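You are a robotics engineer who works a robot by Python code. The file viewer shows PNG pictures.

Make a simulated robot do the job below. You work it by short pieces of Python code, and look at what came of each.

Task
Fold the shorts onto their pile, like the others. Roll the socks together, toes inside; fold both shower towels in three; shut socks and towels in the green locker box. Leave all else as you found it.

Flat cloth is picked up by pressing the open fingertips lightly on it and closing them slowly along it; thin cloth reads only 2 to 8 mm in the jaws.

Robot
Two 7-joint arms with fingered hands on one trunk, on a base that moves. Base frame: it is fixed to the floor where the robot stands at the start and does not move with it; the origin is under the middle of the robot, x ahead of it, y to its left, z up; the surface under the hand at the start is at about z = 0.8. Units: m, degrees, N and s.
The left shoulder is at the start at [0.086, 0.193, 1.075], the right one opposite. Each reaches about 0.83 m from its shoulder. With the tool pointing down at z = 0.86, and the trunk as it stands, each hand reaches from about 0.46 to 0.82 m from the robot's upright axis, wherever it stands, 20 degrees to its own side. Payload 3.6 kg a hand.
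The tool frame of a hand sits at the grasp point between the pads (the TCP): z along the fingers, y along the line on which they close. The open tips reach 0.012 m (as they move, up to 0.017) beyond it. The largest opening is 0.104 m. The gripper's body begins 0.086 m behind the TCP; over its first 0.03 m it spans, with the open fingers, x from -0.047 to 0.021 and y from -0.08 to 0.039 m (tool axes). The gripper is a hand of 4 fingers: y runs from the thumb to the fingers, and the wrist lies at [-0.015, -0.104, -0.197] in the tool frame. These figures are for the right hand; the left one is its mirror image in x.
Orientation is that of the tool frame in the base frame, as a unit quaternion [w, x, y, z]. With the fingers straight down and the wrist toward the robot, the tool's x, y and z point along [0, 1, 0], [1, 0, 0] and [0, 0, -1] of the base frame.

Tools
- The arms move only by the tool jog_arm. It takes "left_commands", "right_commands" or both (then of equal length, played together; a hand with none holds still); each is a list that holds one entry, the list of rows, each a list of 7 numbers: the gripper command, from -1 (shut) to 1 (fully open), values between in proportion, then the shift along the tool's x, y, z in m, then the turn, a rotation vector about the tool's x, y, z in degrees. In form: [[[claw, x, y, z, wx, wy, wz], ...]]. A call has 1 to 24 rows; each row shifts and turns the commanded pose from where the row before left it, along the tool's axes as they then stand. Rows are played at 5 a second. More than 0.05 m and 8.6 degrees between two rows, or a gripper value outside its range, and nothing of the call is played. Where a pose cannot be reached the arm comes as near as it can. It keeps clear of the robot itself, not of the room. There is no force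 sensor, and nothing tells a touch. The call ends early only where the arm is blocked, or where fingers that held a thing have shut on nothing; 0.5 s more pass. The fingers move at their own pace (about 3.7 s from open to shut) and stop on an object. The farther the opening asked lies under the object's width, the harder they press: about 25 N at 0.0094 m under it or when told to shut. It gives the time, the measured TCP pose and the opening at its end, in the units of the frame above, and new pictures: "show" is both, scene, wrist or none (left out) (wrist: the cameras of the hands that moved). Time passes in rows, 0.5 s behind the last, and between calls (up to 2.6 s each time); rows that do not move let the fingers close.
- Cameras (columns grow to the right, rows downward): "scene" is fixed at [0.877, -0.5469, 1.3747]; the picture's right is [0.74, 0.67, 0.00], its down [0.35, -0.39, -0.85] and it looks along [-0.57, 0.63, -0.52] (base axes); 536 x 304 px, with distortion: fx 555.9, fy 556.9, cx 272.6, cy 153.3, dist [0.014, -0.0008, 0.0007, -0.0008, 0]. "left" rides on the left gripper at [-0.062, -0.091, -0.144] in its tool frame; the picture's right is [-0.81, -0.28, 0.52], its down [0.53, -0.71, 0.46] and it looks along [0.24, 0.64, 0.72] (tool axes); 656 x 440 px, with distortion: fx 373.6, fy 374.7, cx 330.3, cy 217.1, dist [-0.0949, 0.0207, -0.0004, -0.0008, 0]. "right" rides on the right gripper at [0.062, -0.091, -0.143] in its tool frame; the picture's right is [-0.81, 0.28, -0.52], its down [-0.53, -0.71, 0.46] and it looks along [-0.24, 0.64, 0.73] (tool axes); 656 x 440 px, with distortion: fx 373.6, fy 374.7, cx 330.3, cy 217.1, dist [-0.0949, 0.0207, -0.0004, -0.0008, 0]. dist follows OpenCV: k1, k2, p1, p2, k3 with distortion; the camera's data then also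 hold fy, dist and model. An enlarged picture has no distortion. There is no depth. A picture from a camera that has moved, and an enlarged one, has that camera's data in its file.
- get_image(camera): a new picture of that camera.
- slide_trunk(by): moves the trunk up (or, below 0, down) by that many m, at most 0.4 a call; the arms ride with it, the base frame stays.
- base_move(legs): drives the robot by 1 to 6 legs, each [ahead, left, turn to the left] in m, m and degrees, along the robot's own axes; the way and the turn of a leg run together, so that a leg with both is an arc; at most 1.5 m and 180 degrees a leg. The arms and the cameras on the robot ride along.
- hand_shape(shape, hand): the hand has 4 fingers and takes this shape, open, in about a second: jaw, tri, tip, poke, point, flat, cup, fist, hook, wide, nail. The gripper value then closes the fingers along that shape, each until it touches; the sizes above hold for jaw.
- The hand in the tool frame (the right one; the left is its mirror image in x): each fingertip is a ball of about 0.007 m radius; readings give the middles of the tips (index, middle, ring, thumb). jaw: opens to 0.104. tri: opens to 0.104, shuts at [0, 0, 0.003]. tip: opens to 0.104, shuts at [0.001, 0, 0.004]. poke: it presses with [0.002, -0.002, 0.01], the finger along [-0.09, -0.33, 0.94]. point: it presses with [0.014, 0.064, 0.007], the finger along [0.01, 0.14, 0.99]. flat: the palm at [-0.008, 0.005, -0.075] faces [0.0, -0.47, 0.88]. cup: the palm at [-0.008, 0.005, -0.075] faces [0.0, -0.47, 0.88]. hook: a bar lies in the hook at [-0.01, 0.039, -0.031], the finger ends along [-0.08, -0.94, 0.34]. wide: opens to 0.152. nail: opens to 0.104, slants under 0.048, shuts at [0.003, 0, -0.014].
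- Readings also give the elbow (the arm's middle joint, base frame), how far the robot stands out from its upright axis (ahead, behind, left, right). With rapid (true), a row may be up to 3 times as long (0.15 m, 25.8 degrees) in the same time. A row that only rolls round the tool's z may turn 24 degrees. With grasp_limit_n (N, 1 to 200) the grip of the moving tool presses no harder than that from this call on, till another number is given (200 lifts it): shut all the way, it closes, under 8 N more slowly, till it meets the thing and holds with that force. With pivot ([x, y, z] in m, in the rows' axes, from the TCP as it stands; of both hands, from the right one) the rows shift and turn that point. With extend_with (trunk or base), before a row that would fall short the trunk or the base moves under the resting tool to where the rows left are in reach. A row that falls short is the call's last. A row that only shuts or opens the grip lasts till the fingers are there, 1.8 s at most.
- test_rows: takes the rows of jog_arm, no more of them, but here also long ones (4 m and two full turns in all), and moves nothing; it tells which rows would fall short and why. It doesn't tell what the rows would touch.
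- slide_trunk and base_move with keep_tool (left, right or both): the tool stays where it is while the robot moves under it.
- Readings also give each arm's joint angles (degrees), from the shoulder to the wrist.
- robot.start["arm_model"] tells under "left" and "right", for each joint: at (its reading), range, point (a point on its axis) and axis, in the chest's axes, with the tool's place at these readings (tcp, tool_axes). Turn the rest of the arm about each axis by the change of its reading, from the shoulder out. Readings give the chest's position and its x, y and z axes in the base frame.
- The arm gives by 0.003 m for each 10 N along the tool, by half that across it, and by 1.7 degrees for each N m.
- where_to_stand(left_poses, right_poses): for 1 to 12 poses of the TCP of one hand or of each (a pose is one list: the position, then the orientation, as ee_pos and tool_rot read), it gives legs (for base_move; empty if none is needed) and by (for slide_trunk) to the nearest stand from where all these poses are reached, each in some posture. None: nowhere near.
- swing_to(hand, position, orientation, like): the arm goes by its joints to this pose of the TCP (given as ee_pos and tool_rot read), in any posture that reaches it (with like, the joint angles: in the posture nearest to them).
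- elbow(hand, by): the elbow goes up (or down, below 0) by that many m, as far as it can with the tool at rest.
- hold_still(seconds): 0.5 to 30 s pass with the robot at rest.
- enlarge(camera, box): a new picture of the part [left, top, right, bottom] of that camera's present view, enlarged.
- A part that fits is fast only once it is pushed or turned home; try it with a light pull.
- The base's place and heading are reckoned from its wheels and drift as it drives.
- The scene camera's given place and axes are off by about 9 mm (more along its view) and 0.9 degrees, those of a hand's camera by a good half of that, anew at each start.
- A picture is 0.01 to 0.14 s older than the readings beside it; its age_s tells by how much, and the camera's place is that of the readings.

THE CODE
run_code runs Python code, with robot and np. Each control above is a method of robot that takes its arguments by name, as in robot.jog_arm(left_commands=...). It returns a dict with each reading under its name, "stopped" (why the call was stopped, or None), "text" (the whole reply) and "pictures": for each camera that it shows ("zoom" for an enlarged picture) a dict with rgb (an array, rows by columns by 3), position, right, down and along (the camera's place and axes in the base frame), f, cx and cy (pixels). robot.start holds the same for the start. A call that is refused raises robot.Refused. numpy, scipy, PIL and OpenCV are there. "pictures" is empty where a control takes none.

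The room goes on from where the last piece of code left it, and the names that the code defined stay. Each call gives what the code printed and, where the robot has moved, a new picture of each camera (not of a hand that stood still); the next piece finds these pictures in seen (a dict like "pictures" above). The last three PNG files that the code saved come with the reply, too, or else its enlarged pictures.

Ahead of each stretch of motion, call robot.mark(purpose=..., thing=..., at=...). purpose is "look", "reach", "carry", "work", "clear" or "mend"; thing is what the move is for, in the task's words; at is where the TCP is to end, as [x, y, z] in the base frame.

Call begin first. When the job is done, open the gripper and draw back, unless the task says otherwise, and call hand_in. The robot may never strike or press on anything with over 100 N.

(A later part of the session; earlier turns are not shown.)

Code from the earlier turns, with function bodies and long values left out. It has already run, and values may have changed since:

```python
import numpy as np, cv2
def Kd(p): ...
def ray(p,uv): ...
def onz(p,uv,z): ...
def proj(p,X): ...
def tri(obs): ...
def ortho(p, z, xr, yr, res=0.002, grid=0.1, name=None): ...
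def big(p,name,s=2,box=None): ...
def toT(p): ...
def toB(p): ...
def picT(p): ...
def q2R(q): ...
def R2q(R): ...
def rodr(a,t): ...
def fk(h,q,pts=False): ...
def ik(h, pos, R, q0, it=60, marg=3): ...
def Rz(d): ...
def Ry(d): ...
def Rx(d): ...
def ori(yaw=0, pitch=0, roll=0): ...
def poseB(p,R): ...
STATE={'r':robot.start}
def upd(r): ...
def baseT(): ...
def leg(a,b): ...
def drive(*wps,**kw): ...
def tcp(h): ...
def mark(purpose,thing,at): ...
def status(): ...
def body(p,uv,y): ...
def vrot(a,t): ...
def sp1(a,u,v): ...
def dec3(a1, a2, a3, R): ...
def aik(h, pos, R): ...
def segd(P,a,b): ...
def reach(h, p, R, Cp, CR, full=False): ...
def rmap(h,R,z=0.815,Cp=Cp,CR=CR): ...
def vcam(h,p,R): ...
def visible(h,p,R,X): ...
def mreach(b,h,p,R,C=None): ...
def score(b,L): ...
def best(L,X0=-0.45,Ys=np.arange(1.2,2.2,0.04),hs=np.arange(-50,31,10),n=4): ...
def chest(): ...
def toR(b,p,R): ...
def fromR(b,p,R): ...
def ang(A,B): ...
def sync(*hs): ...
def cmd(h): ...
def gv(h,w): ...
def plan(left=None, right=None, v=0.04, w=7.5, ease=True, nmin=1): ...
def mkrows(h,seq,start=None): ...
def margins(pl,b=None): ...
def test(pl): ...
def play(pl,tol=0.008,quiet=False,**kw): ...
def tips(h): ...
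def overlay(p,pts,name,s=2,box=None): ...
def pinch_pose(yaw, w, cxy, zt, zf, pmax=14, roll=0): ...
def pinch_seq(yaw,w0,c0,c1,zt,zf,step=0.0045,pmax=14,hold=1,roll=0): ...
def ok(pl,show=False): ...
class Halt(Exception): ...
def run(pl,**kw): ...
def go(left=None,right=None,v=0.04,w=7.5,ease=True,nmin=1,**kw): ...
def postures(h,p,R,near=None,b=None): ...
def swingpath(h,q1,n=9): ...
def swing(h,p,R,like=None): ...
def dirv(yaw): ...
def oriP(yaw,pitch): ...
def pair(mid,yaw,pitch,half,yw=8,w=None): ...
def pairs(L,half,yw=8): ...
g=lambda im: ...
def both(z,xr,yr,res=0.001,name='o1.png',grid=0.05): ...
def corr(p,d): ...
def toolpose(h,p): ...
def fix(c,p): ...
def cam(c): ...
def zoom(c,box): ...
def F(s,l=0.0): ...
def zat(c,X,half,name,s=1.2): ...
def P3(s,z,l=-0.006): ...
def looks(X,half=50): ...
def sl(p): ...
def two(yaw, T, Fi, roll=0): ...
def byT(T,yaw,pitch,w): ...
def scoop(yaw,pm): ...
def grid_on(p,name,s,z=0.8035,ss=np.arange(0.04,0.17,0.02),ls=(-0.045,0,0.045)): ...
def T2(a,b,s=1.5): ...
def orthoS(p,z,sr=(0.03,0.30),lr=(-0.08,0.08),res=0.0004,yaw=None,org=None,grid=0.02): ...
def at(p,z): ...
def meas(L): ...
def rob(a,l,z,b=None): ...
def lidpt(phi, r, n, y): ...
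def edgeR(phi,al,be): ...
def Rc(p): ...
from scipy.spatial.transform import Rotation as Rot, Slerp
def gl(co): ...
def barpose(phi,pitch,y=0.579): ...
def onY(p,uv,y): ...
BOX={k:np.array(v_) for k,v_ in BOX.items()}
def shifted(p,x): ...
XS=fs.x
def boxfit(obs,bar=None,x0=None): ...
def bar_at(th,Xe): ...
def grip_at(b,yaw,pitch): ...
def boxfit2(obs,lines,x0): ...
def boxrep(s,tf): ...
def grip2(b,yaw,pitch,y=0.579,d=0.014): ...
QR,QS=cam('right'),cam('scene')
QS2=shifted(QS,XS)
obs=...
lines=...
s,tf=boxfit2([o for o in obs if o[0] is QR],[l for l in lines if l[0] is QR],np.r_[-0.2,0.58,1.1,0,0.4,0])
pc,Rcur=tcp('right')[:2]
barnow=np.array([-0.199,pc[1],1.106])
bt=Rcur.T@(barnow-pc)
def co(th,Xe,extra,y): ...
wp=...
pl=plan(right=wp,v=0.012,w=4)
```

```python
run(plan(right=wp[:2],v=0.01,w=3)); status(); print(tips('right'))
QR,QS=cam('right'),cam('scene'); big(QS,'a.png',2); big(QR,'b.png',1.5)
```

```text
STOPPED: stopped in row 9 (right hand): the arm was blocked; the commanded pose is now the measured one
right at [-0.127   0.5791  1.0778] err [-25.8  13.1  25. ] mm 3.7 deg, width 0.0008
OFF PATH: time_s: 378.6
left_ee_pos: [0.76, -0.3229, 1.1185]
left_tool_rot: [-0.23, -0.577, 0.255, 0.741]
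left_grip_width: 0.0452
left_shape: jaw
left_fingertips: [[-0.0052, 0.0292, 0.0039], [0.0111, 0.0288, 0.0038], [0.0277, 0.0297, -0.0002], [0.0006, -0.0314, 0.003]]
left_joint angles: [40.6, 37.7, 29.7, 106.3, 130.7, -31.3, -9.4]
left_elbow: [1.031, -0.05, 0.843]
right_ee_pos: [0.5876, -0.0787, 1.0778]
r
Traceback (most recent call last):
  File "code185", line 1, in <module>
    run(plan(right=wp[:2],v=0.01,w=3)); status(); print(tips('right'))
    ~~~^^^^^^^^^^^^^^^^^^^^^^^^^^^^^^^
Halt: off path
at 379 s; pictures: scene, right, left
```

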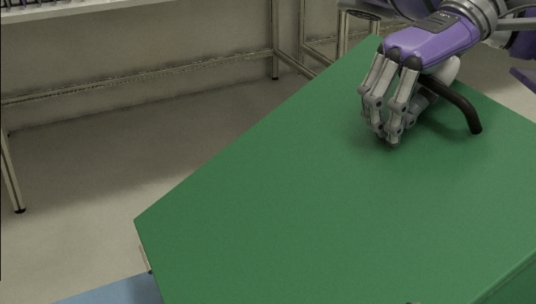

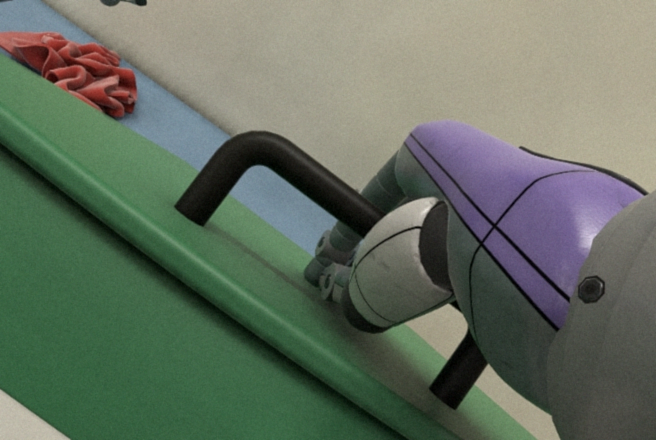

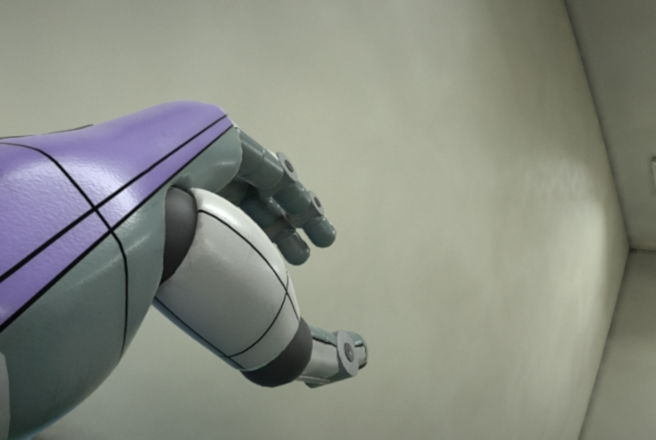

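```python
status(); print(tips('right'))
QR,QS=cam('right'),cam('scene'); QS2=shifted(QS,XS)
obs=[(QR,'fL',(190,215)),(QR,'fR',(442,398)),(QS2,'BR',(133.5,219.5)),(QS2,'fL',(475.5,131)),(QS2,'FR',(373,34))]
lines=[(QS2,'FR','FL',(535,124)),(QS2,'BR','BL',(162,302)),(QR,'FL','BL',(0,52)),(QR,'FL','BL',(150,139))]
s,tf=boxfit2(obs,lines,np.r_[-0.17,0.58,1.12,0,0.5,0]); boxrep(s,tf)
big(zoom('scene',[350,20,500,160]),'a.png',2)
pc,Rcur=tcp('right')[:2]; print(np.degrees(np.arcsin(Rcur[2,1])))
```

```text
t 378.6 base [ -0.5722   0.6605 -20.2   ] chest [-0.5099  0.6394  1.0873] trunk [-0.306, 0.23]
left [0.0435 0.8246 1.1185] z [ 0.2269 -0.9523  0.204 ] y [0.7021 0.3051 0.6434] w 0.0452 q [40.6, 37.7, 29.7, 106.3, 130.7, -31.3, -9.4] elb [-0.3056  0.9859  0.843 ]
right [-0.127   0.5791  1.0778] z [ 0.378   0.0641 -0.9236] y [0.9175 0.107  0.383 ] w 0.0008 q [133.7, 22.4, -67.6, 128.5, 55.3, -91.2, 75.5] elb [-0.3163  0.2637  1.138 ]
[[-0.1203  0.5861  1.0762]
 [-0.1197  0.5678  1.0776]
 [-0.1232  0.552   1.0796]
 [-0.1224  0.5773  1.0819]]
[-0.1614  0.596   1.1349  0.0113  0.5252 -0.0603] [-1.8 -1.3  2.3  1.1 -0.7  0.3 -1.3  2.2 -1.4  1.1 -2.1  0.1  1.  -0.7] yaw,roll,tilt [-3.5 -0.3 30.1]
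rear bottom L [0.067 0.752 0.803]
rear bottom R [0.045 0.393 0.805]
front bottom L [-0.265  0.773  0.996]
front bottom R [-0.287  0.414  0.998]
22.519412748538684
at 379 s; pictures: a.png
```

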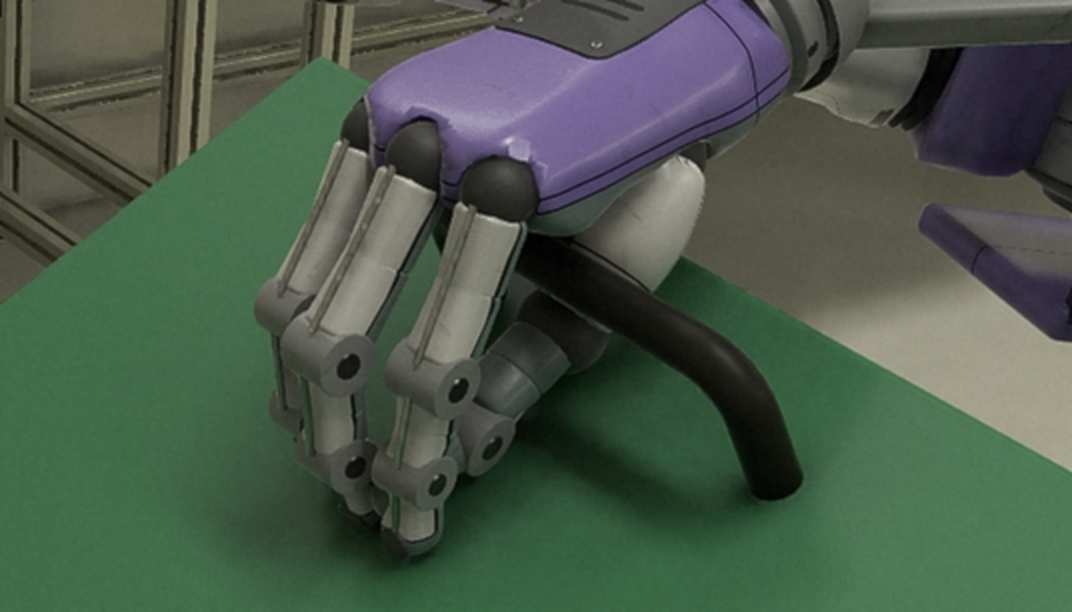

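```python
mark('mend','locker box',[-0.225,0.579,0.976])
drive((-0.755,0.6605,-20.2),keep_tool='right')
status(); sync('left','right')
pc,Rcur=tcp('right')[:2]
E=np.array([0.056,0.58,0.8015])
def piv(d,out=0.0,extra=0.0,dx=0.0,dy=0.0):
    Rr=Rz(-3.5)@Ry(-d)@Rz(3.5); q=Rr@(pc-E); u=q.copy(); u[1]=0; u/=np.linalg.norm(u)
    return E+q+out*u+np.array([dx,dy,0]),Ry(-extra)@Rr@Rcur,0.0
wp=[piv(3,0.002,0.5),piv(9,0.003,1),piv(16,0.003,1),piv(23,0.003,1)]
for w_ in wp: print(np.round(w_[0],3),np.round(w_[1][:,2],2))
pl=plan(right=wp,v=0.012,w=3); print(ok(pl,True))
```

```text
legs [[-0.172, -0.063, -0.0]] base [ -0.7571   0.666  -20.5   ]
t 382.9 base [ -0.7571   0.666  -20.5   ] chest [-0.6918  0.6398  1.0875] trunk [-0.306, 0.23]
left [-0.1388  0.826   1.1181] z [ 0.2282 -0.9519  0.2047] y [0.7026 0.3065 0.6422] w 0.0452 q [40.6, 37.7, 29.7, 106.3, 130.6, -31.3, -9.4] elb [-0.4892  0.9872  0.843 ]
right [-0.1251  0.5788  1.0779] z [ 0.3759  0.0652 -0.9244] y [0.9186 0.1049 0.3809] w 0.0008 q [131.3, 9.6, -72.9, 85.8, 51.0, -69.2, 52.9] elb [-0.4597  0.3243  1.124 ]
[-0.14  0.58  1.07] [ 0.43  0.06 -0.9 ]
[-0.168  0.581  1.048] [ 0.53  0.06 -0.85]
[-0.196  0.583  1.019] [ 0.63  0.05 -0.78]
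[-0.221  0.585  0.987] [ 0.72  0.04 -0.69]
right 13 rows, margins [34, 36, 37, 38, 37, 33, 30, 27, 25, 22, 20, 18, 17]
True
at 383 s; pictures: scene, left
```

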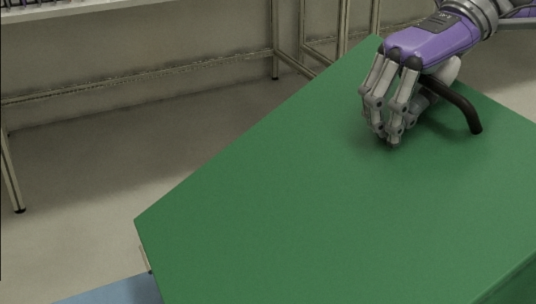

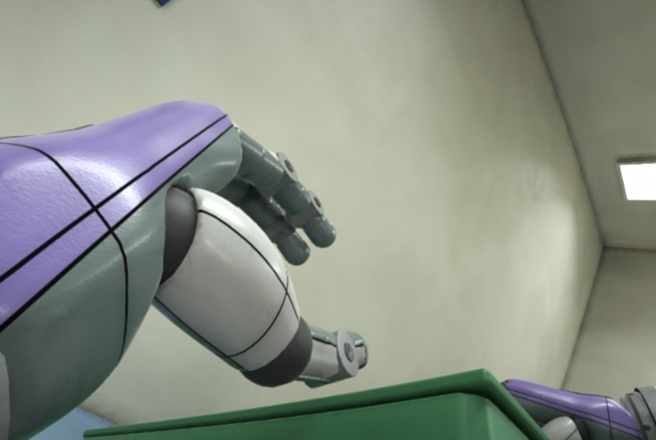

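```python
run(plan(right=wp[:2],v=0.012,w=3))
e=np.linalg.norm(tcp('right')[0]-wp[1][0]); print(e)
if e<0.004:
    run(plan(right=wp[2:],v=0.012,w=3))
status()
QR,QS=cam('right'),cam('scene'); big(QS,'a.png',2); big(QR,'b.png',1.5)
```

```text
right at [-0.1675  0.5817  1.0446] err [ 0.5  0.4 -3.9] mm 0.9 deg, width 0.0004
0.0039014133423349797
right at [-0.2191  0.584   0.9836] err [ 1.9 -0.6 -3.4] mm 1.7 deg, width 0.0
t 386.6 base [ -0.7571   0.6659 -20.5   ] chest [-0.6903  0.6398  1.0879] trunk [-0.306, 0.23]
left [-0.1372  0.8262  1.117 ] z [ 0.2303 -0.9515  0.2039] y [0.7034 0.3075 0.6408] w 0.0452 q [40.6, 37.6, 29.7, 106.3, 130.6, -31.4, -9.5] elb [-0.4901  0.9869  0.843 ]
right [-0.2191  0.584   0.9836] z [ 0.7394  0.0502 -0.6714] y [0.6634 0.116  0.7392] w 0.0 q [112.9, 22.6, -87.5, 126.2, -2.8, -77.1, 81.1] elb [-0.4966  0.2651  1.021 ]
at 387 s; pictures: scene, right, a.png, b.png
```

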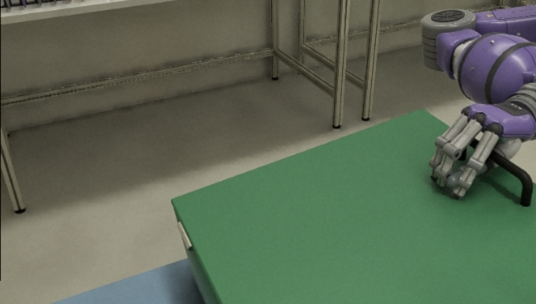

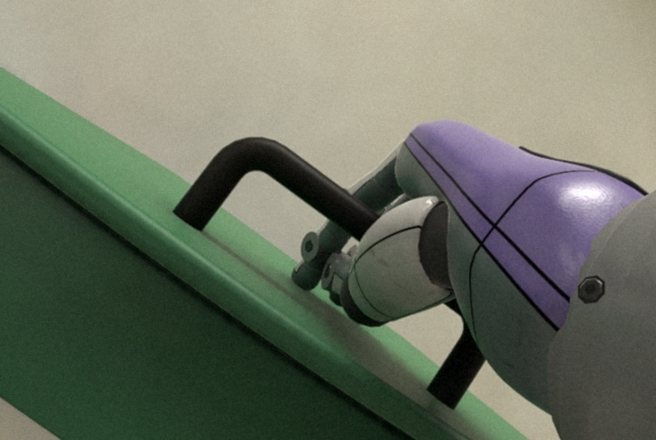

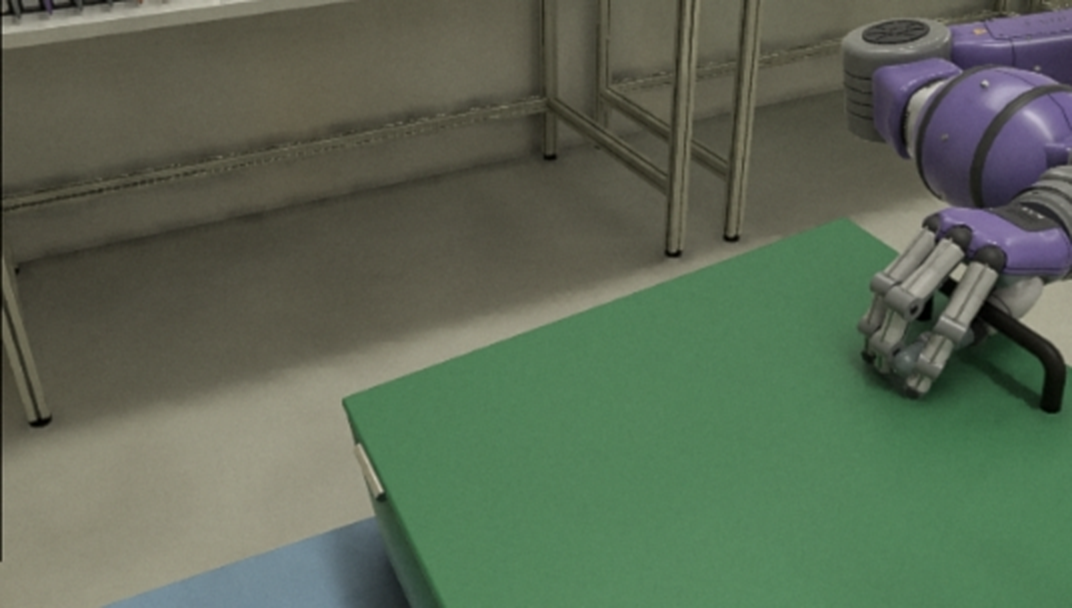

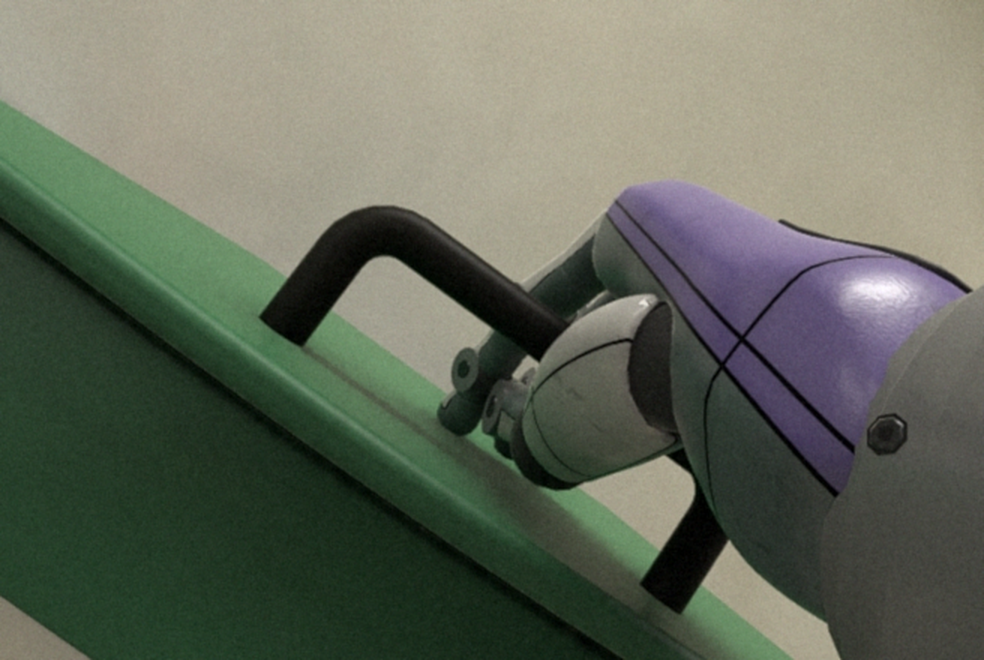

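```python
QS2=shifted(QS,XS)
obs=[(QR,'fL',(189,221)),(QR,'fR',(442,398)),(QS2,'BR',(171.5,200)),(QS2,'fL',(526,204)),(QS2,'FR',(423,109))]
lines=[(QS2,'BR','BL',(220,302)),(QR,'FL','BL',(0,67))]
s,tf=boxfit2(obs,lines,np.r_[-0.27,0.58,1.02,0,0.12,0]); boxrep(s,tf)
wq=[piv(26,0.003,1,0.002),piv(27,0.003,1,0.015),piv(27,0.003,1,0.03)]
pl=plan(right=wq,v=0.008,w=2); print(ok(pl,True)); run(pl); status()
```

```text
[-0.272   0.6015  1.0188 -0.0046  0.1317 -0.0643] [-2.5 -2.4  3.   1.2 -1.2  0.3 -4.8  2.9 -1.6  1.1 -1.5  0.1] yaw,roll,tilt [-3.7 -0.5  7.5]
rear bottom L [0.067 0.749 0.796]
rear bottom R [0.044 0.39  0.799]
front bottom L [-0.314  0.774  0.846]
front bottom R [-0.337  0.415  0.849]
right 7 rows, margins [16, 16, 16, 17, 19, 20, 21]
True
right at [-0.2051  0.5871  0.9671] err [-1.8  1.8 -0.1] mm 2.0 deg, width 0.0
t 388.5 base [ -0.7571   0.666  -20.5   ] chest [-0.6913  0.6401  1.0881] trunk [-0.306, 0.23]
left [-0.1382  0.8265  1.1177] z [ 0.2282 -0.9519  0.2047] y [0.7026 0.3065 0.6422] w 0.0452 q [40.6, 37.6, 29.7, 106.3, 130.6, -31.4, -9.5] elb [-0.4901  0.9869  0.843 ]
right [-0.2051  0.5871  0.9671] z [ 0.7853  0.0549 -0.6167] y [0.6078 0.1214 0.7848] w 0.0 q [109.7, 21.8, -90.3, 122.3, -12.2, -73.6, 83.7] elb [-0.4974  0.2702  1.003 ]
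at 388 s; pictures: scene, right
```

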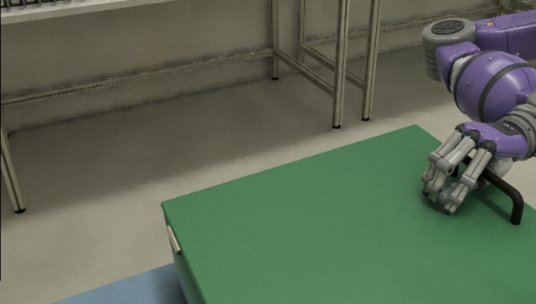

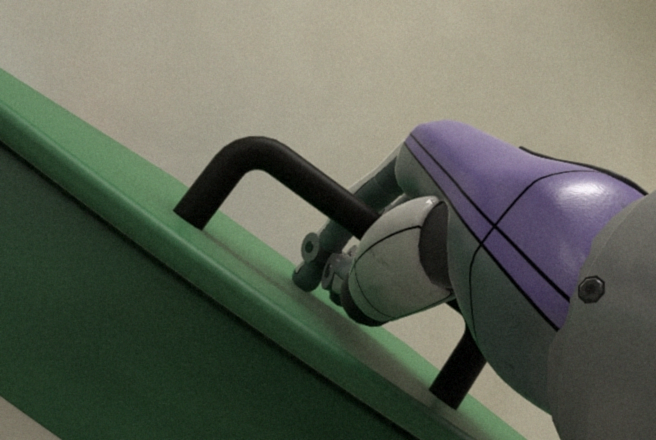

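```python
def piv2(d,dx,t):
    p_,R_,_=piv(d,0.003,1,dx)
    Ec=E+np.array([dx,0,0]); Rt=Rz(3.7*t)
    return Ec+Rt@(p_-Ec),Rt@R_,0.0
run(plan(right=[piv2(27,0.06,0.25),piv2(27,0.10,0.55)],v=0.012,w=2))
e=np.linalg.norm(tcp('right')[0]-piv2(27,0.10,0.55)[0]); print(e)
if e<0.005:
    run(plan(right=[piv2(27,0.14,0.85),piv2(27.5,0.170,1.0),piv2(30.3,0.173,1.0)],v=0.012,w=2))
status(); print(tips('right'))
QR,QS=cam('right'),cam('scene'); big(QS,'a.png',2)
for k in BOX: print(k,np.round(proj(shifted(QS,XS),BOX[k]),1))
```

```text
right at [-0.1351  0.5761  0.9654] err [-1.8  1.1 -1.8] mm 1.4 deg, width 0.0004
0.0028007333886390737
right at [-0.071   0.5679  0.948 ] err [-1.9  1.3 -2.3] mm 1.6 deg, width 0.0008
t 392.5 base [ -0.7571   0.6659 -20.5   ] chest [-0.6907  0.6398  1.0866] trunk [-0.306, 0.23]
left [-0.1376  0.8264  1.1168] z [ 0.2303 -0.9515  0.2039] y [0.7034 0.3075 0.6408] w 0.0452 q [40.6, 37.8, 29.7, 106.4, 130.6, -31.2, -9.4] elb [-0.4892  0.9872  0.842 ]
right [-0.071   0.5679  0.948 ] z [ 0.8122  0.0989 -0.575 ] y [0.5576 0.1587 0.8148] w 0.0008 q [108.0, 15.0, -87.0, 89.0, -19.5, -43.7, 89.7] elb [-0.4793  0.3023  0.992 ]
[[-0.0717  0.5715  0.9474]
 [-0.0654  0.5566  0.9509]
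 [-0.0691  0.5416  0.95  ]
 [-0.0679  0.5665  0.9607]]
FL [522.7 332.4]
FR [320.9 154.9]
BL [109.4 544.6]
BR [ 38.1 235. ]
fL [404.4 261.3]
fR [350.  209.3]
bar [382.3 213.9]
at 392 s; pictures: scene, right, a.png
```

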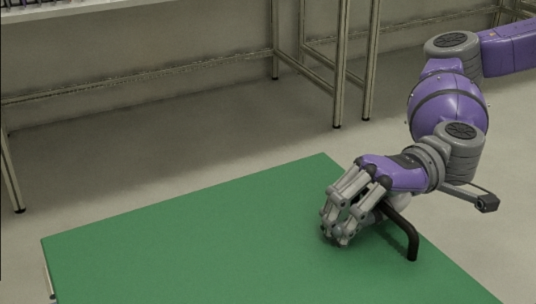

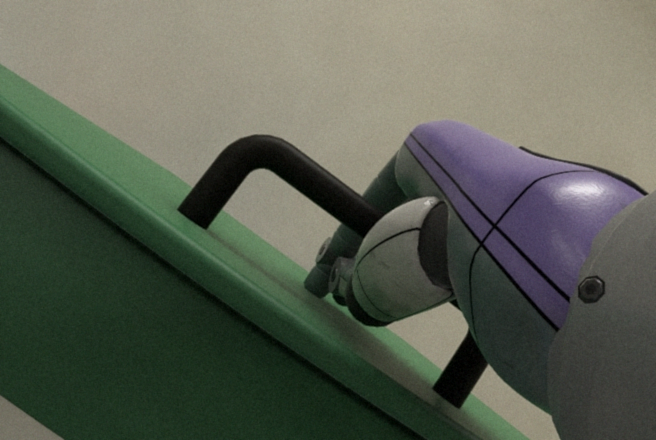

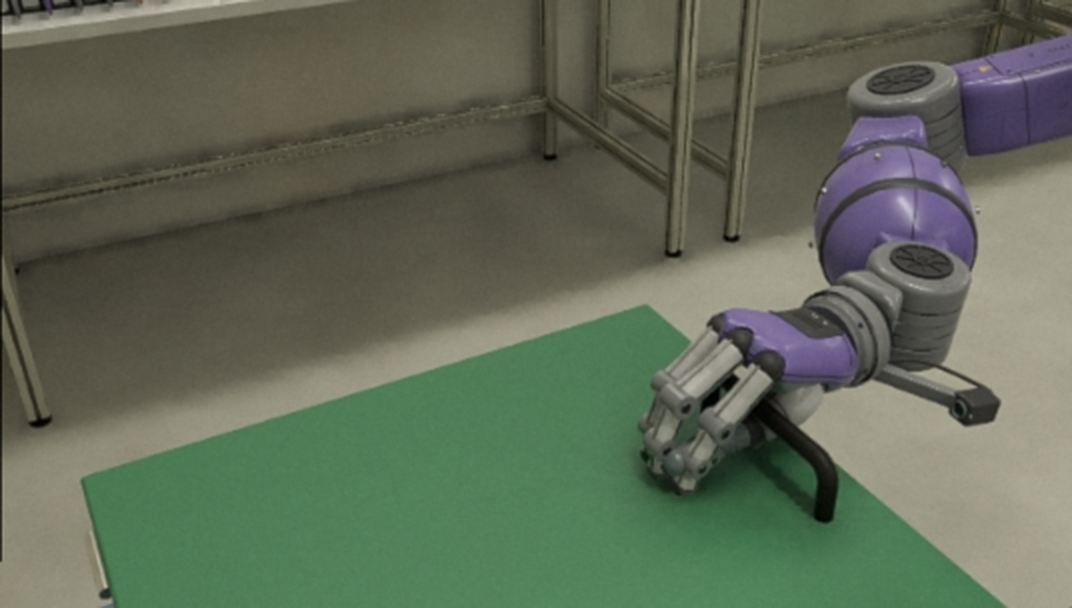

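```python
QS2=shifted(QS,XS)
obs=[(QR,'fL',(193,218)),(QR,'fR',(447,398)),(QS2,'BR',(41,239.5)),(QS2,'fL',(412,259.5)),(QS2,'FR',(324,152.5))]
lines=[(QS2,'BR','BL',(56,302)),(QR,'FL','BL',(0,63)),(QS2,'FR','FL',(501,302))]
s,tf=boxfit2(obs,lines,np.r_[-0.13,0.58,0.98,0,0.0,0]); boxrep(s,tf)
big(zoom('right',[0,100,330,440]),'a.png',1.5)
sync('left','right')
pA,RA=cmd('left')[:2]
RP=ori(-15,70)
sl_=Slerp([0,1],Rot.from_matrix([RA,RP]))
lw=[(np.array([-0.20,0.83,1.06]),sl_(0.35).as_matrix(),0.03),(np.array([-0.235,0.76,0.96]),sl_(0.75).as_matrix(),0.012),(np.array([-0.225,0.66,0.905]),RP,0.0),(np.array([-0.205,0.59,0.90]),RP,0.0)]
rw=[(np.array([-0.092,0.569,0.953]),ori(5,47),0.0),(np.array([-0.112,0.572,0.960]),ori(2,37),0.012),(np.array([-0.124,0.575,0.965]),ori(0,28),0.02),(np.array([-0.126,0.576,0.966]),ori(0,25),0.02)]
pl=plan(left=lw,right=rw,v=0.03,w=7); print(ok(pl,True))
```

```text
[-0.1303  0.5807  0.9777 -0.0053  0.0123  0.0141] [-2.2 -1.8  3.2  0.7 -0.6  0.8 -3.7  1.8 -2.2  1.9  0.4  0.5 -3.1] yaw,roll,tilt [ 0.8 -0.3  0.7]
rear bottom L [0.22  0.756 0.796]
rear bottom R [0.225 0.396 0.798]
front bottom L [-0.165  0.75   0.801]
front bottom R [-0.16   0.39   0.803]
left 16 rows, margins [34, 28, 23, 19, 15, 10, 6, 3, 1, 0, 2, 4, 7, 11, 15, 17]
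right 16 rows, margins [38, 38, 38, 38, 37, 37, 37, 37, 36, 36, 35, 35, 34, 34, 34, 34]
True
at 392 s; pictures: scene, a.png
```

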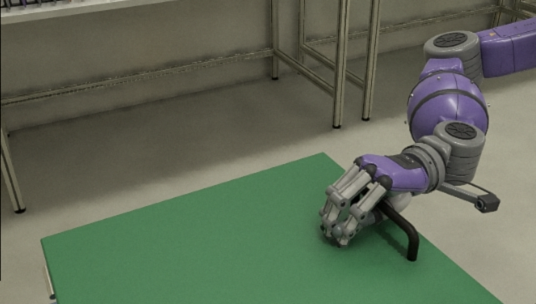

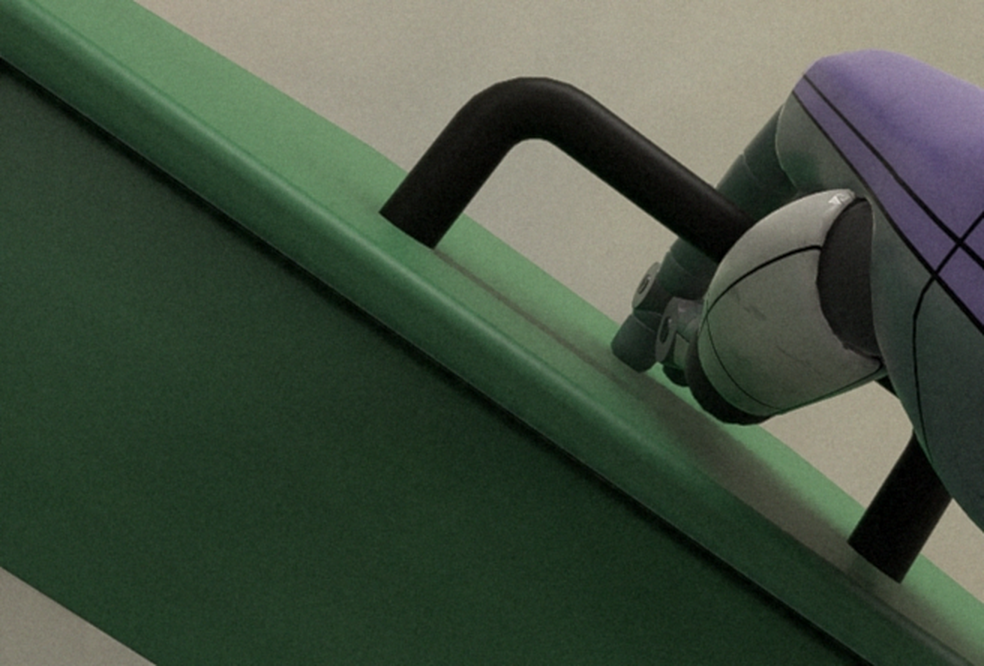

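```python
RP=ori(-20,70); Rv=ori(-60,70)
sl_=Slerp([0,1],Rot.from_matrix([RA,Rv]))
lw=[(np.array([-0.185,0.83,1.04]),sl_(0.55).as_matrix(),0.03),(np.array([-0.222,0.77,0.94]),Rv,0.012),(np.array([-0.222,0.66,0.905]),ori(-42,70),0.0),(np.array([-0.200,0.585,0.90]),RP,0.0)]
rw=[(np.array([-0.090,0.569,0.953]),ori(5,47),0.0),(np.array([-0.110,0.572,0.960]),ori(2,37),0.012),(np.array([-0.122,0.575,0.965]),ori(0,28),0.02),(np.array([-0.124,0.576,0.966]),ori(0,25),0.02)]
pl=plan(left=lw,right=rw,v=0.03,w=7); okk=ok(pl,True); print(okk)
if okk and min(margins(pl)['left'] if isinstance(margins(pl),dict) else [9])>3:
    mark('reach','locker box',[-0.17,0.585,0.90])
    run(pl); status(); print(tips('right')); print(tips('left'))
    big(cam('scene'),'a.png',2)
```

```text
left 17 rows, margins [37, 37, 37, 37, 36, 35, 33, 27, 23, 20, 15, 16, 14, 12, 13, 15, 17]
right 17 rows, margins [38, 37, 37, 37, 37, 37, 37, 37, 36, 36, 35, 35, 34, 34, 34, 33, 33]
True
left 17 rows, margins [37, 37, 37, 37, 36, 35, 33, 27, 23, 20, 15, 16, 14, 12, 13, 15, 17]
right 17 rows, margins [38, 37, 37, 37, 37, 37, 37, 37, 36, 36, 35, 35, 34, 34, 34, 33, 33]
left at [-0.1999  0.5853  0.8995] err [ 0.1  0.3 -0.5] mm 0.4 deg, width 0.0
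right at [-0.122   0.5765  0.9662] err [2.  0.5 0.2] mm 1.0 deg, width 0.0203
t 396.8 base [ -0.7571   0.666  -20.5   ] chest [-0.6903  0.6399  1.087 ] trunk [-0.306, 0.23]
left [-0.1999  0.5853  0.8995] z [ 0.8859 -0.3166 -0.339 ] y [ 0.318  -0.1176  0.9408] w 0.0 q [34.1, 23.8, -30.3, 126.1, 111.9, 39.3, -104.5] elb [-0.5456  0.9114  0.784 ]
right [-0.122   0.5765  0.9662] z [ 0.4082 -0.0056 -0.9129] y [0.9129 0.0008 0.4082] w 0.0203 q [123.5, 10.0, -84.4, 92.6, 33.6, -69.4, 70.6] elb [-0.4567  0.3222  1.076 ]
[[-0.1043  0.584   0.9694]
 [-0.1049  0.5652  0.969 ]
 [-0.1069  0.5486  0.9729]
 [-0.1438  0.5751  0.9518]]
[[-0.1972  0.5781  0.9028]
 [-0.1919  0.5944  0.9009]
 [-0.1911  0.6106  0.9003]
 [-0.1987  0.5848  0.8938]]
at 397 s; pictures: scene, right, left, a.png
```

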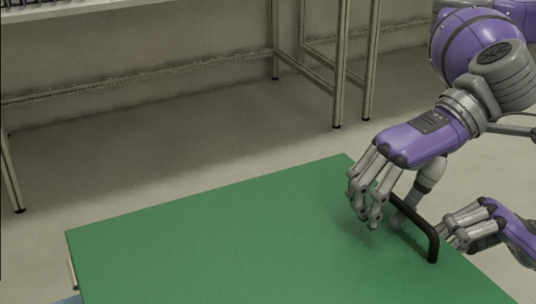

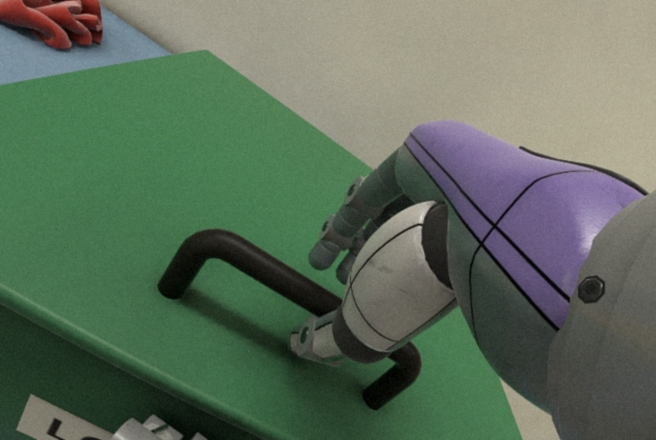

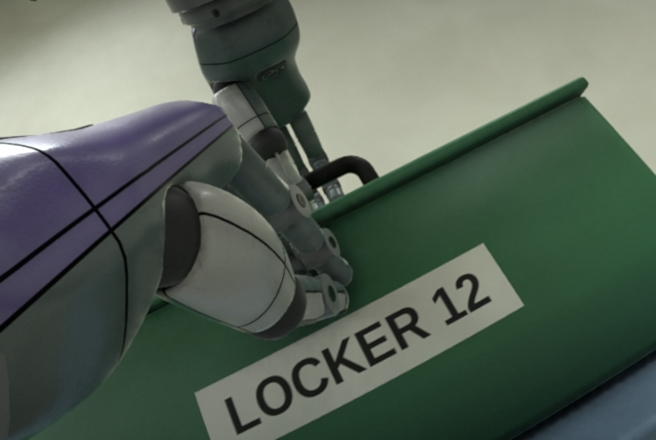

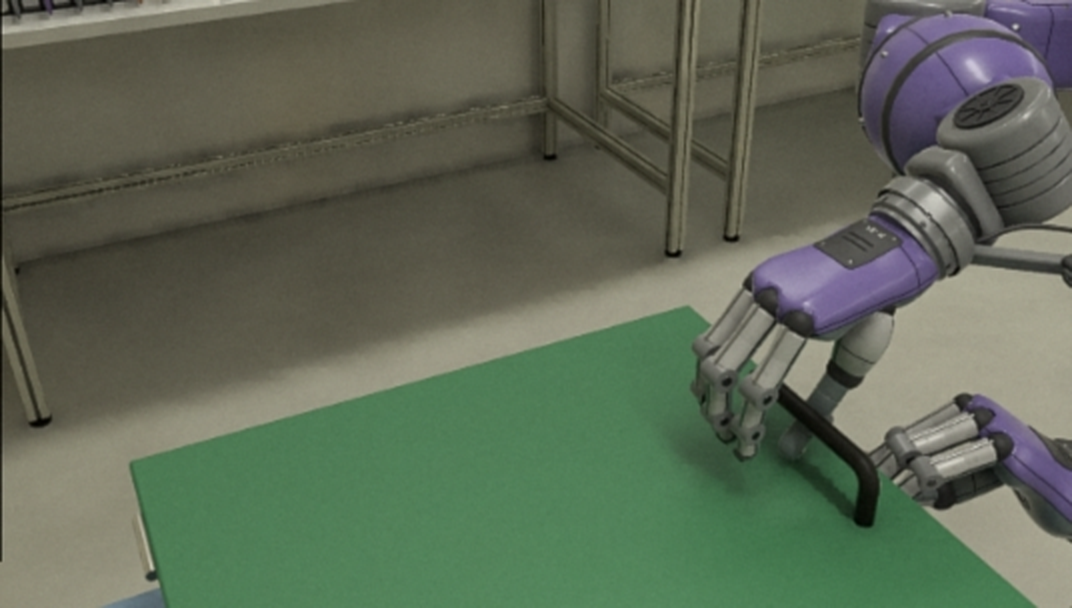

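```python
QL,QR,QS=cam('left'),cam('right'),cam('scene'); QS2=shifted(QS,XS)
obs=[(QR,'fL',(171,290)),(QR,'fR',(375,401)),(QR,'BR',(208,50)),(QS2,'BR',(65.5,231)),(QS2,'fL',(432,260.5)),(QS2,'FR',(344.5,153)),(QL,'FR',(584,78))]
lines=[(QS2,'BR','BL',(82,302)),(QS2,'FR','FL',(516,302)),(QL,'FL','FR',(400,168))]
s,tf=boxfit2([o for o in obs if not (o[0] is QR and o[1]=='BR')],lines,np.r_[-0.15,0.58,0.98,0,0.0,0]); boxrep(s,tf)
print(proj(QR,tf(s.x,BOX['BR'])),proj(QR,tf(s.x,BOX['BL'])))
# label corner seen by both hand cameras -> front face
print(tri([(QL,(195,393)),(QR,(32,394))]))
big(zoom('left',[230,140,480,340]),'a.png',1.5)
```

```text
[-0.1529  0.5918  0.9779  0.0148 -0.0135 -0.0129] [ 0.  -0.5 -2.1  2.3 -2.5 -0.1 -2.5  0.6 -3.   3.7 -0.2 -1.   0.1 -0.2
  3. ] yaw,roll,tilt [-0.7  0.9 -0.8]
rear bottom L [0.207 0.761 0.809]
rear bottom R [0.202 0.401 0.803]
front bottom L [-0.178  0.766  0.804]
front bottom R [-0.183  0.406  0.798]
[436.9006 212.6196] [208.3715  40.5719]
(array([-0.1845,  0.6651,  0.8827]), [0.000979182056537644, 0.0009791820565376436])
at 397 s; pictures: a.png
```

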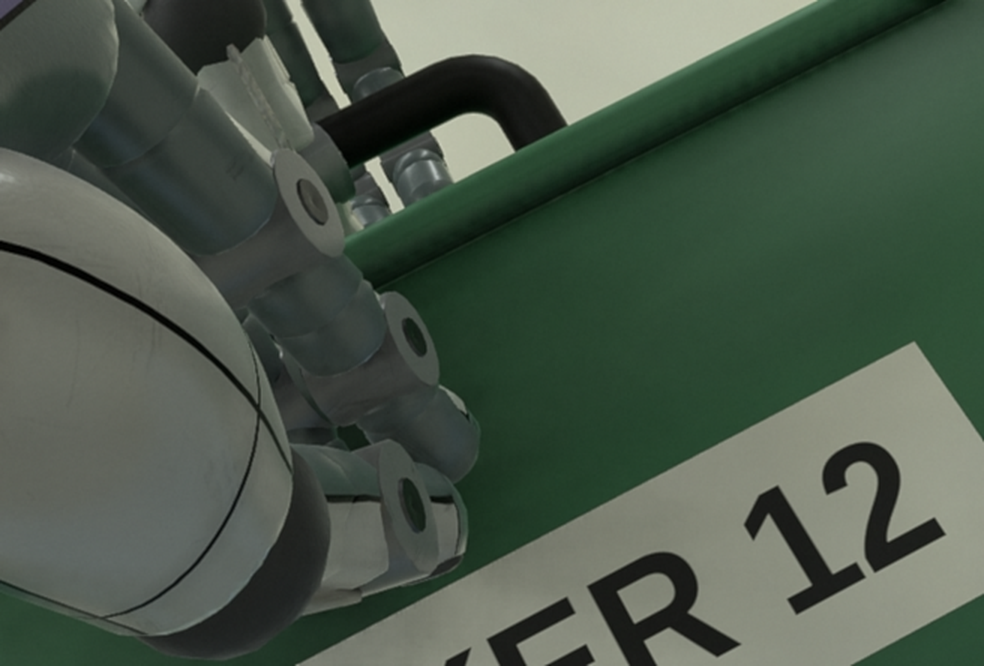

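```python
sync('left','right')
RP=ori(-7,70); Rg=ori(0,25)
mark('work','locker box',[-0.169,0.58,0.90])
pR=np.array([-0.122,0.578,0.967])
pl=plan(left=[(np.array([-0.190,0.582,0.90]),ori(-12,70),0.0),(np.array([-0.1695,0.578,0.90]),RP,0.0)],right=[(pR,Rg,0.02),(pR,Rg,0.02)],v=0.008,w=5); print(ok(pl,True)); run(pl)
run(plan(right=[(pR,Rg,0.0)]*2,ease=False))
status(); print(tips('right')); print(tips('left'))
big(cam('scene'),'a.png',2)
```

```text
left 6 rows, margins [18, 20, 21, 21, 20, 20]
right 6 rows, margins [33, 33, 33, 33, 33, 33]
True
left at [-0.1728  0.5772  0.9019] err [-3.3 -0.8  1.9] mm 0.4 deg, width 0.0
right at [-0.1204  0.5772  0.9688] err [ 1.6 -0.8  1.8] mm 0.8 deg, width 0.0183
right at [-0.1197  0.5768  0.9674] err [ 2.3 -1.2  0.4] mm 0.9 deg, width 0.0082
t 400.8 base [ -0.7571   0.6659 -20.5   ] chest [-0.6899  0.6399  1.087 ] trunk [-0.306, 0.23]
left [-0.1693  0.5776  0.9005] z [ 0.9334 -0.1199 -0.3382] y [ 0.3355 -0.0426  0.9411] w 0.0 q [39.7, 12.9, -31.6, 117.9, 104.7, 47.7, -108.7] elb [-0.5372  0.8474  0.772 ]
right [-0.1197  0.5768  0.9674] z [ 0.409   0.0005 -0.9125] y [ 0.9125 -0.0005  0.409 ] w 0.0082 q [123.4, 10.0, -84.1, 92.1, 33.7, -68.9, 70.3] elb [-0.4558  0.3226  1.076 ]
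[[-0.1121  0.585   0.9674]
 [-0.1107  0.566   0.9692]
 [-0.1118  0.5489  0.9708]
 [-0.1263  0.5778  0.9633]]
[[-0.1651  0.5712  0.9029]
 [-0.1628  0.588   0.9007]
 [-0.1651  0.6037  0.9031]
 [-0.1692  0.5792  0.8941]]
at 401 s; pictures: scene, right, left, a.png
```

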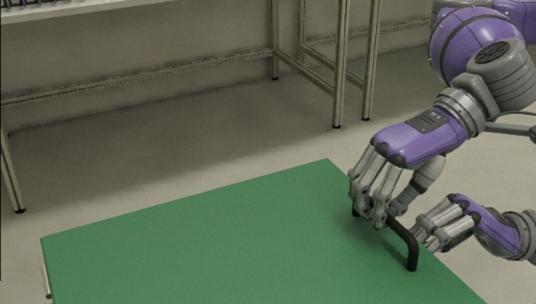

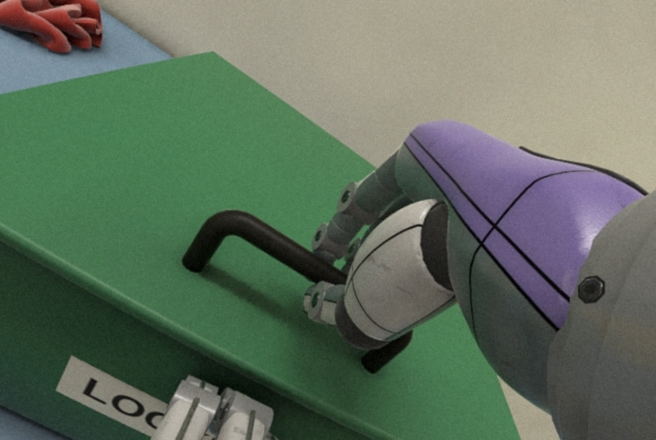

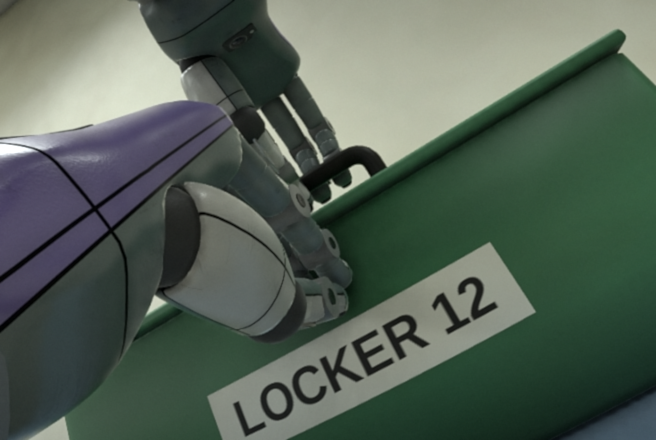

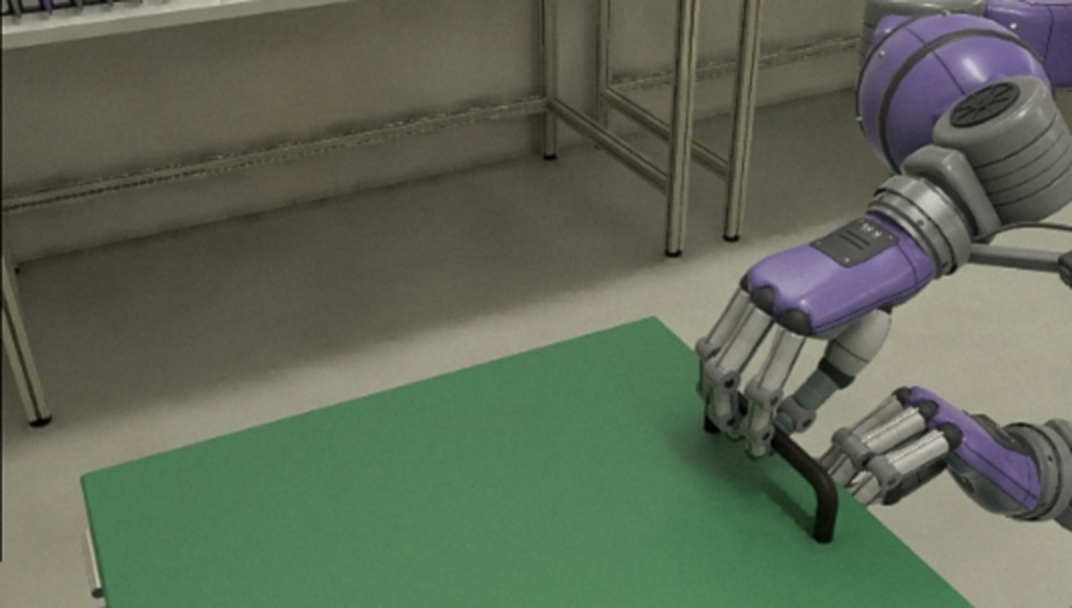

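```python
mark('work','locker box lid',[-0.129,0.578,0.982])
pL=np.array([-0.1695,0.578,0.90])
def LP(dx,dz): return (pL+np.array([dx,0,dz]),RP,0.0)
def RPp(dx,dz): return (pR+np.array([dx,0,dz]),Rg,0.0)
pl=plan(left=[LP(0.004,0),LP(0.008,-0.001),LP(0.009,-0.003),LP(0.009,-0.005)],right=[RPp(-0.003,0.001),RPp(-0.006,0.004),RPp(-0.007,0.010),RPp(-0.007,0.016)],v=0.004,w=5,ease=False)
run(pl,grasp_limit_n=200)
status(); print(tips('right')); print(tips('left'))
big(cam('scene'),'a.png',2); big(zoom('left',[300,0,656,260]),'b.png',1.5)
```

```text
left at [-0.1658  0.5762  0.8991] err [-5.3 -1.8  4.1] mm 0.8 deg, width 0.0
right at [-0.1214  0.5769  0.9839] err [ 7.6 -1.1  0.9] mm 0.9 deg, width 0.0055
t 402.5 base [ -0.757    0.6659 -20.5   ] chest [-0.6894  0.6404  1.087 ] trunk [-0.306, 0.23]
left [-0.1658  0.5762  0.8991] z [ 0.9342 -0.1261 -0.3338] y [ 0.3312 -0.0413  0.9427] w 0.0 q [40.0, 12.9, -31.5, 116.9, 104.0, 47.1, -107.4] elb [-0.5359  0.8468  0.773 ]
right [-0.1214  0.5769  0.9839] z [ 0.4091  0.0014 -0.9125] y [0.9125 0.0033 0.4091] w 0.0055 q [124.7, 10.1, -82.6, 92.4, 35.5, -69.9, 69.0] elb [-0.4564  0.3213  1.084 ]
[[-0.108   0.5788  0.9853]
 [-0.1116  0.5659  0.9846]
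 [-0.1098  0.5488  0.9884]
 [-0.1213  0.5771  0.9851]]
[[-0.1635  0.5692  0.8992]
 [-0.1612  0.5862  0.8988]
 [-0.1618  0.603   0.9009]
 [-0.1659  0.5772  0.8919]]
at 402 s; pictures: scene, right, a.png, b.png
```

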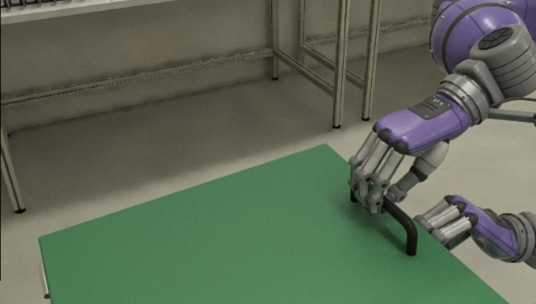

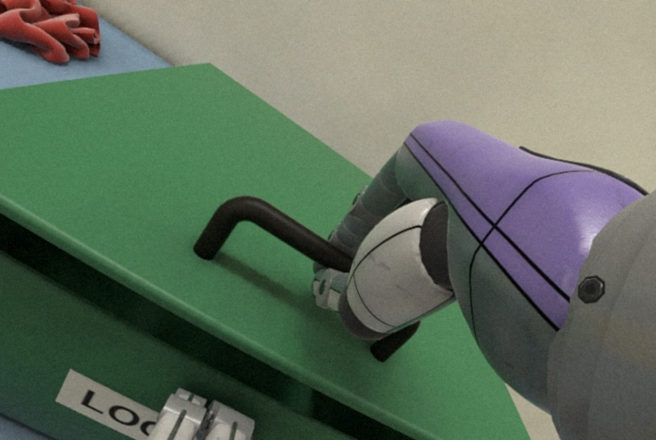

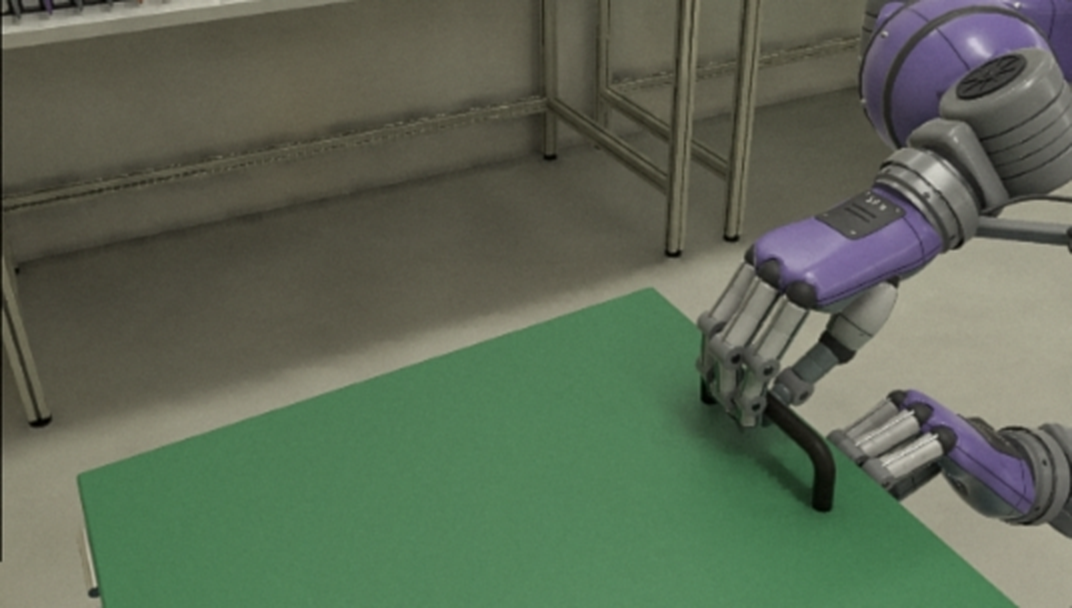

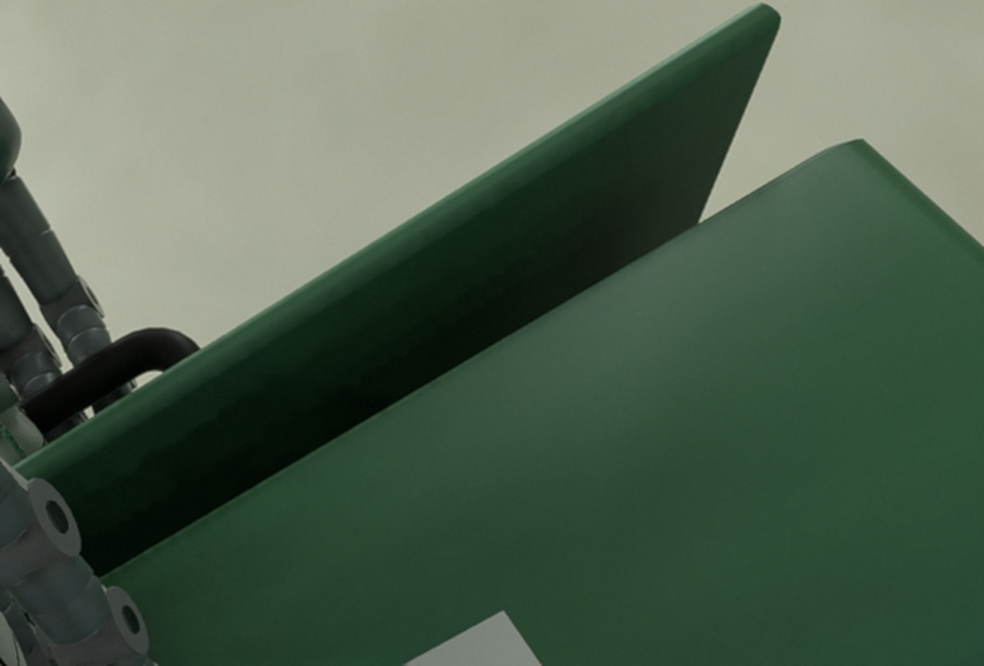

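```python
HG=np.array([0.243,0.936])
def barpose(phi,pitch,y=0.578,d=0.011):
    R=ori(0,pitch); return lidpt(phi,0.369,0.042,y)+d*R[:,2],R
print(barpose(2.7,25)[0],tcp('right')[0])
pl=plan(left=[(np.array([-0.172,0.577,0.899]),RP,0.0),(np.array([-0.185,0.578,0.90]),RP,0.0)],right=[barpose(4,25)+(0.0,),barpose(7,24)+(0.0,)],v=0.008,w=4)
run(pl); status()
big(cam('left'),'b.png',1.3)
```

```text
[-0.119   0.578   0.9854] [-0.1214  0.5769  0.9839]
left at [-0.1835  0.5766  0.8992] err [ 1.5 -1.4 -0.8] mm 0.3 deg, width 0.0
right at [-0.1112  0.5772  1.0141] err [ 2.4 -0.8  1.5] mm 0.6 deg, width 0.0043
t 404.9 base [ -0.7571   0.666  -20.5   ] chest [-0.6894  0.6398  1.084 ] trunk [-0.306, 0.23]
left [-0.1835  0.5766  0.8992] z [ 0.9337 -0.1172 -0.3383] y [ 0.3357 -0.0421  0.941 ] w 0.0 q [38.1, 12.4, -32.6, 120.1, 103.6, 48.5, -109.8] elb [-0.547  0.848  0.767]
right [-0.1112  0.5772  1.0141] z [ 0.398  -0.0014 -0.9174] y [0.9174 0.0003 0.398 ] w 0.0043 q [129.0, 8.1, -81.3, 87.3, 41.1, -69.7, 65.4] elb [-0.4529  0.3321  1.104 ]
at 405 s; pictures: scene, right, left, b.png
```

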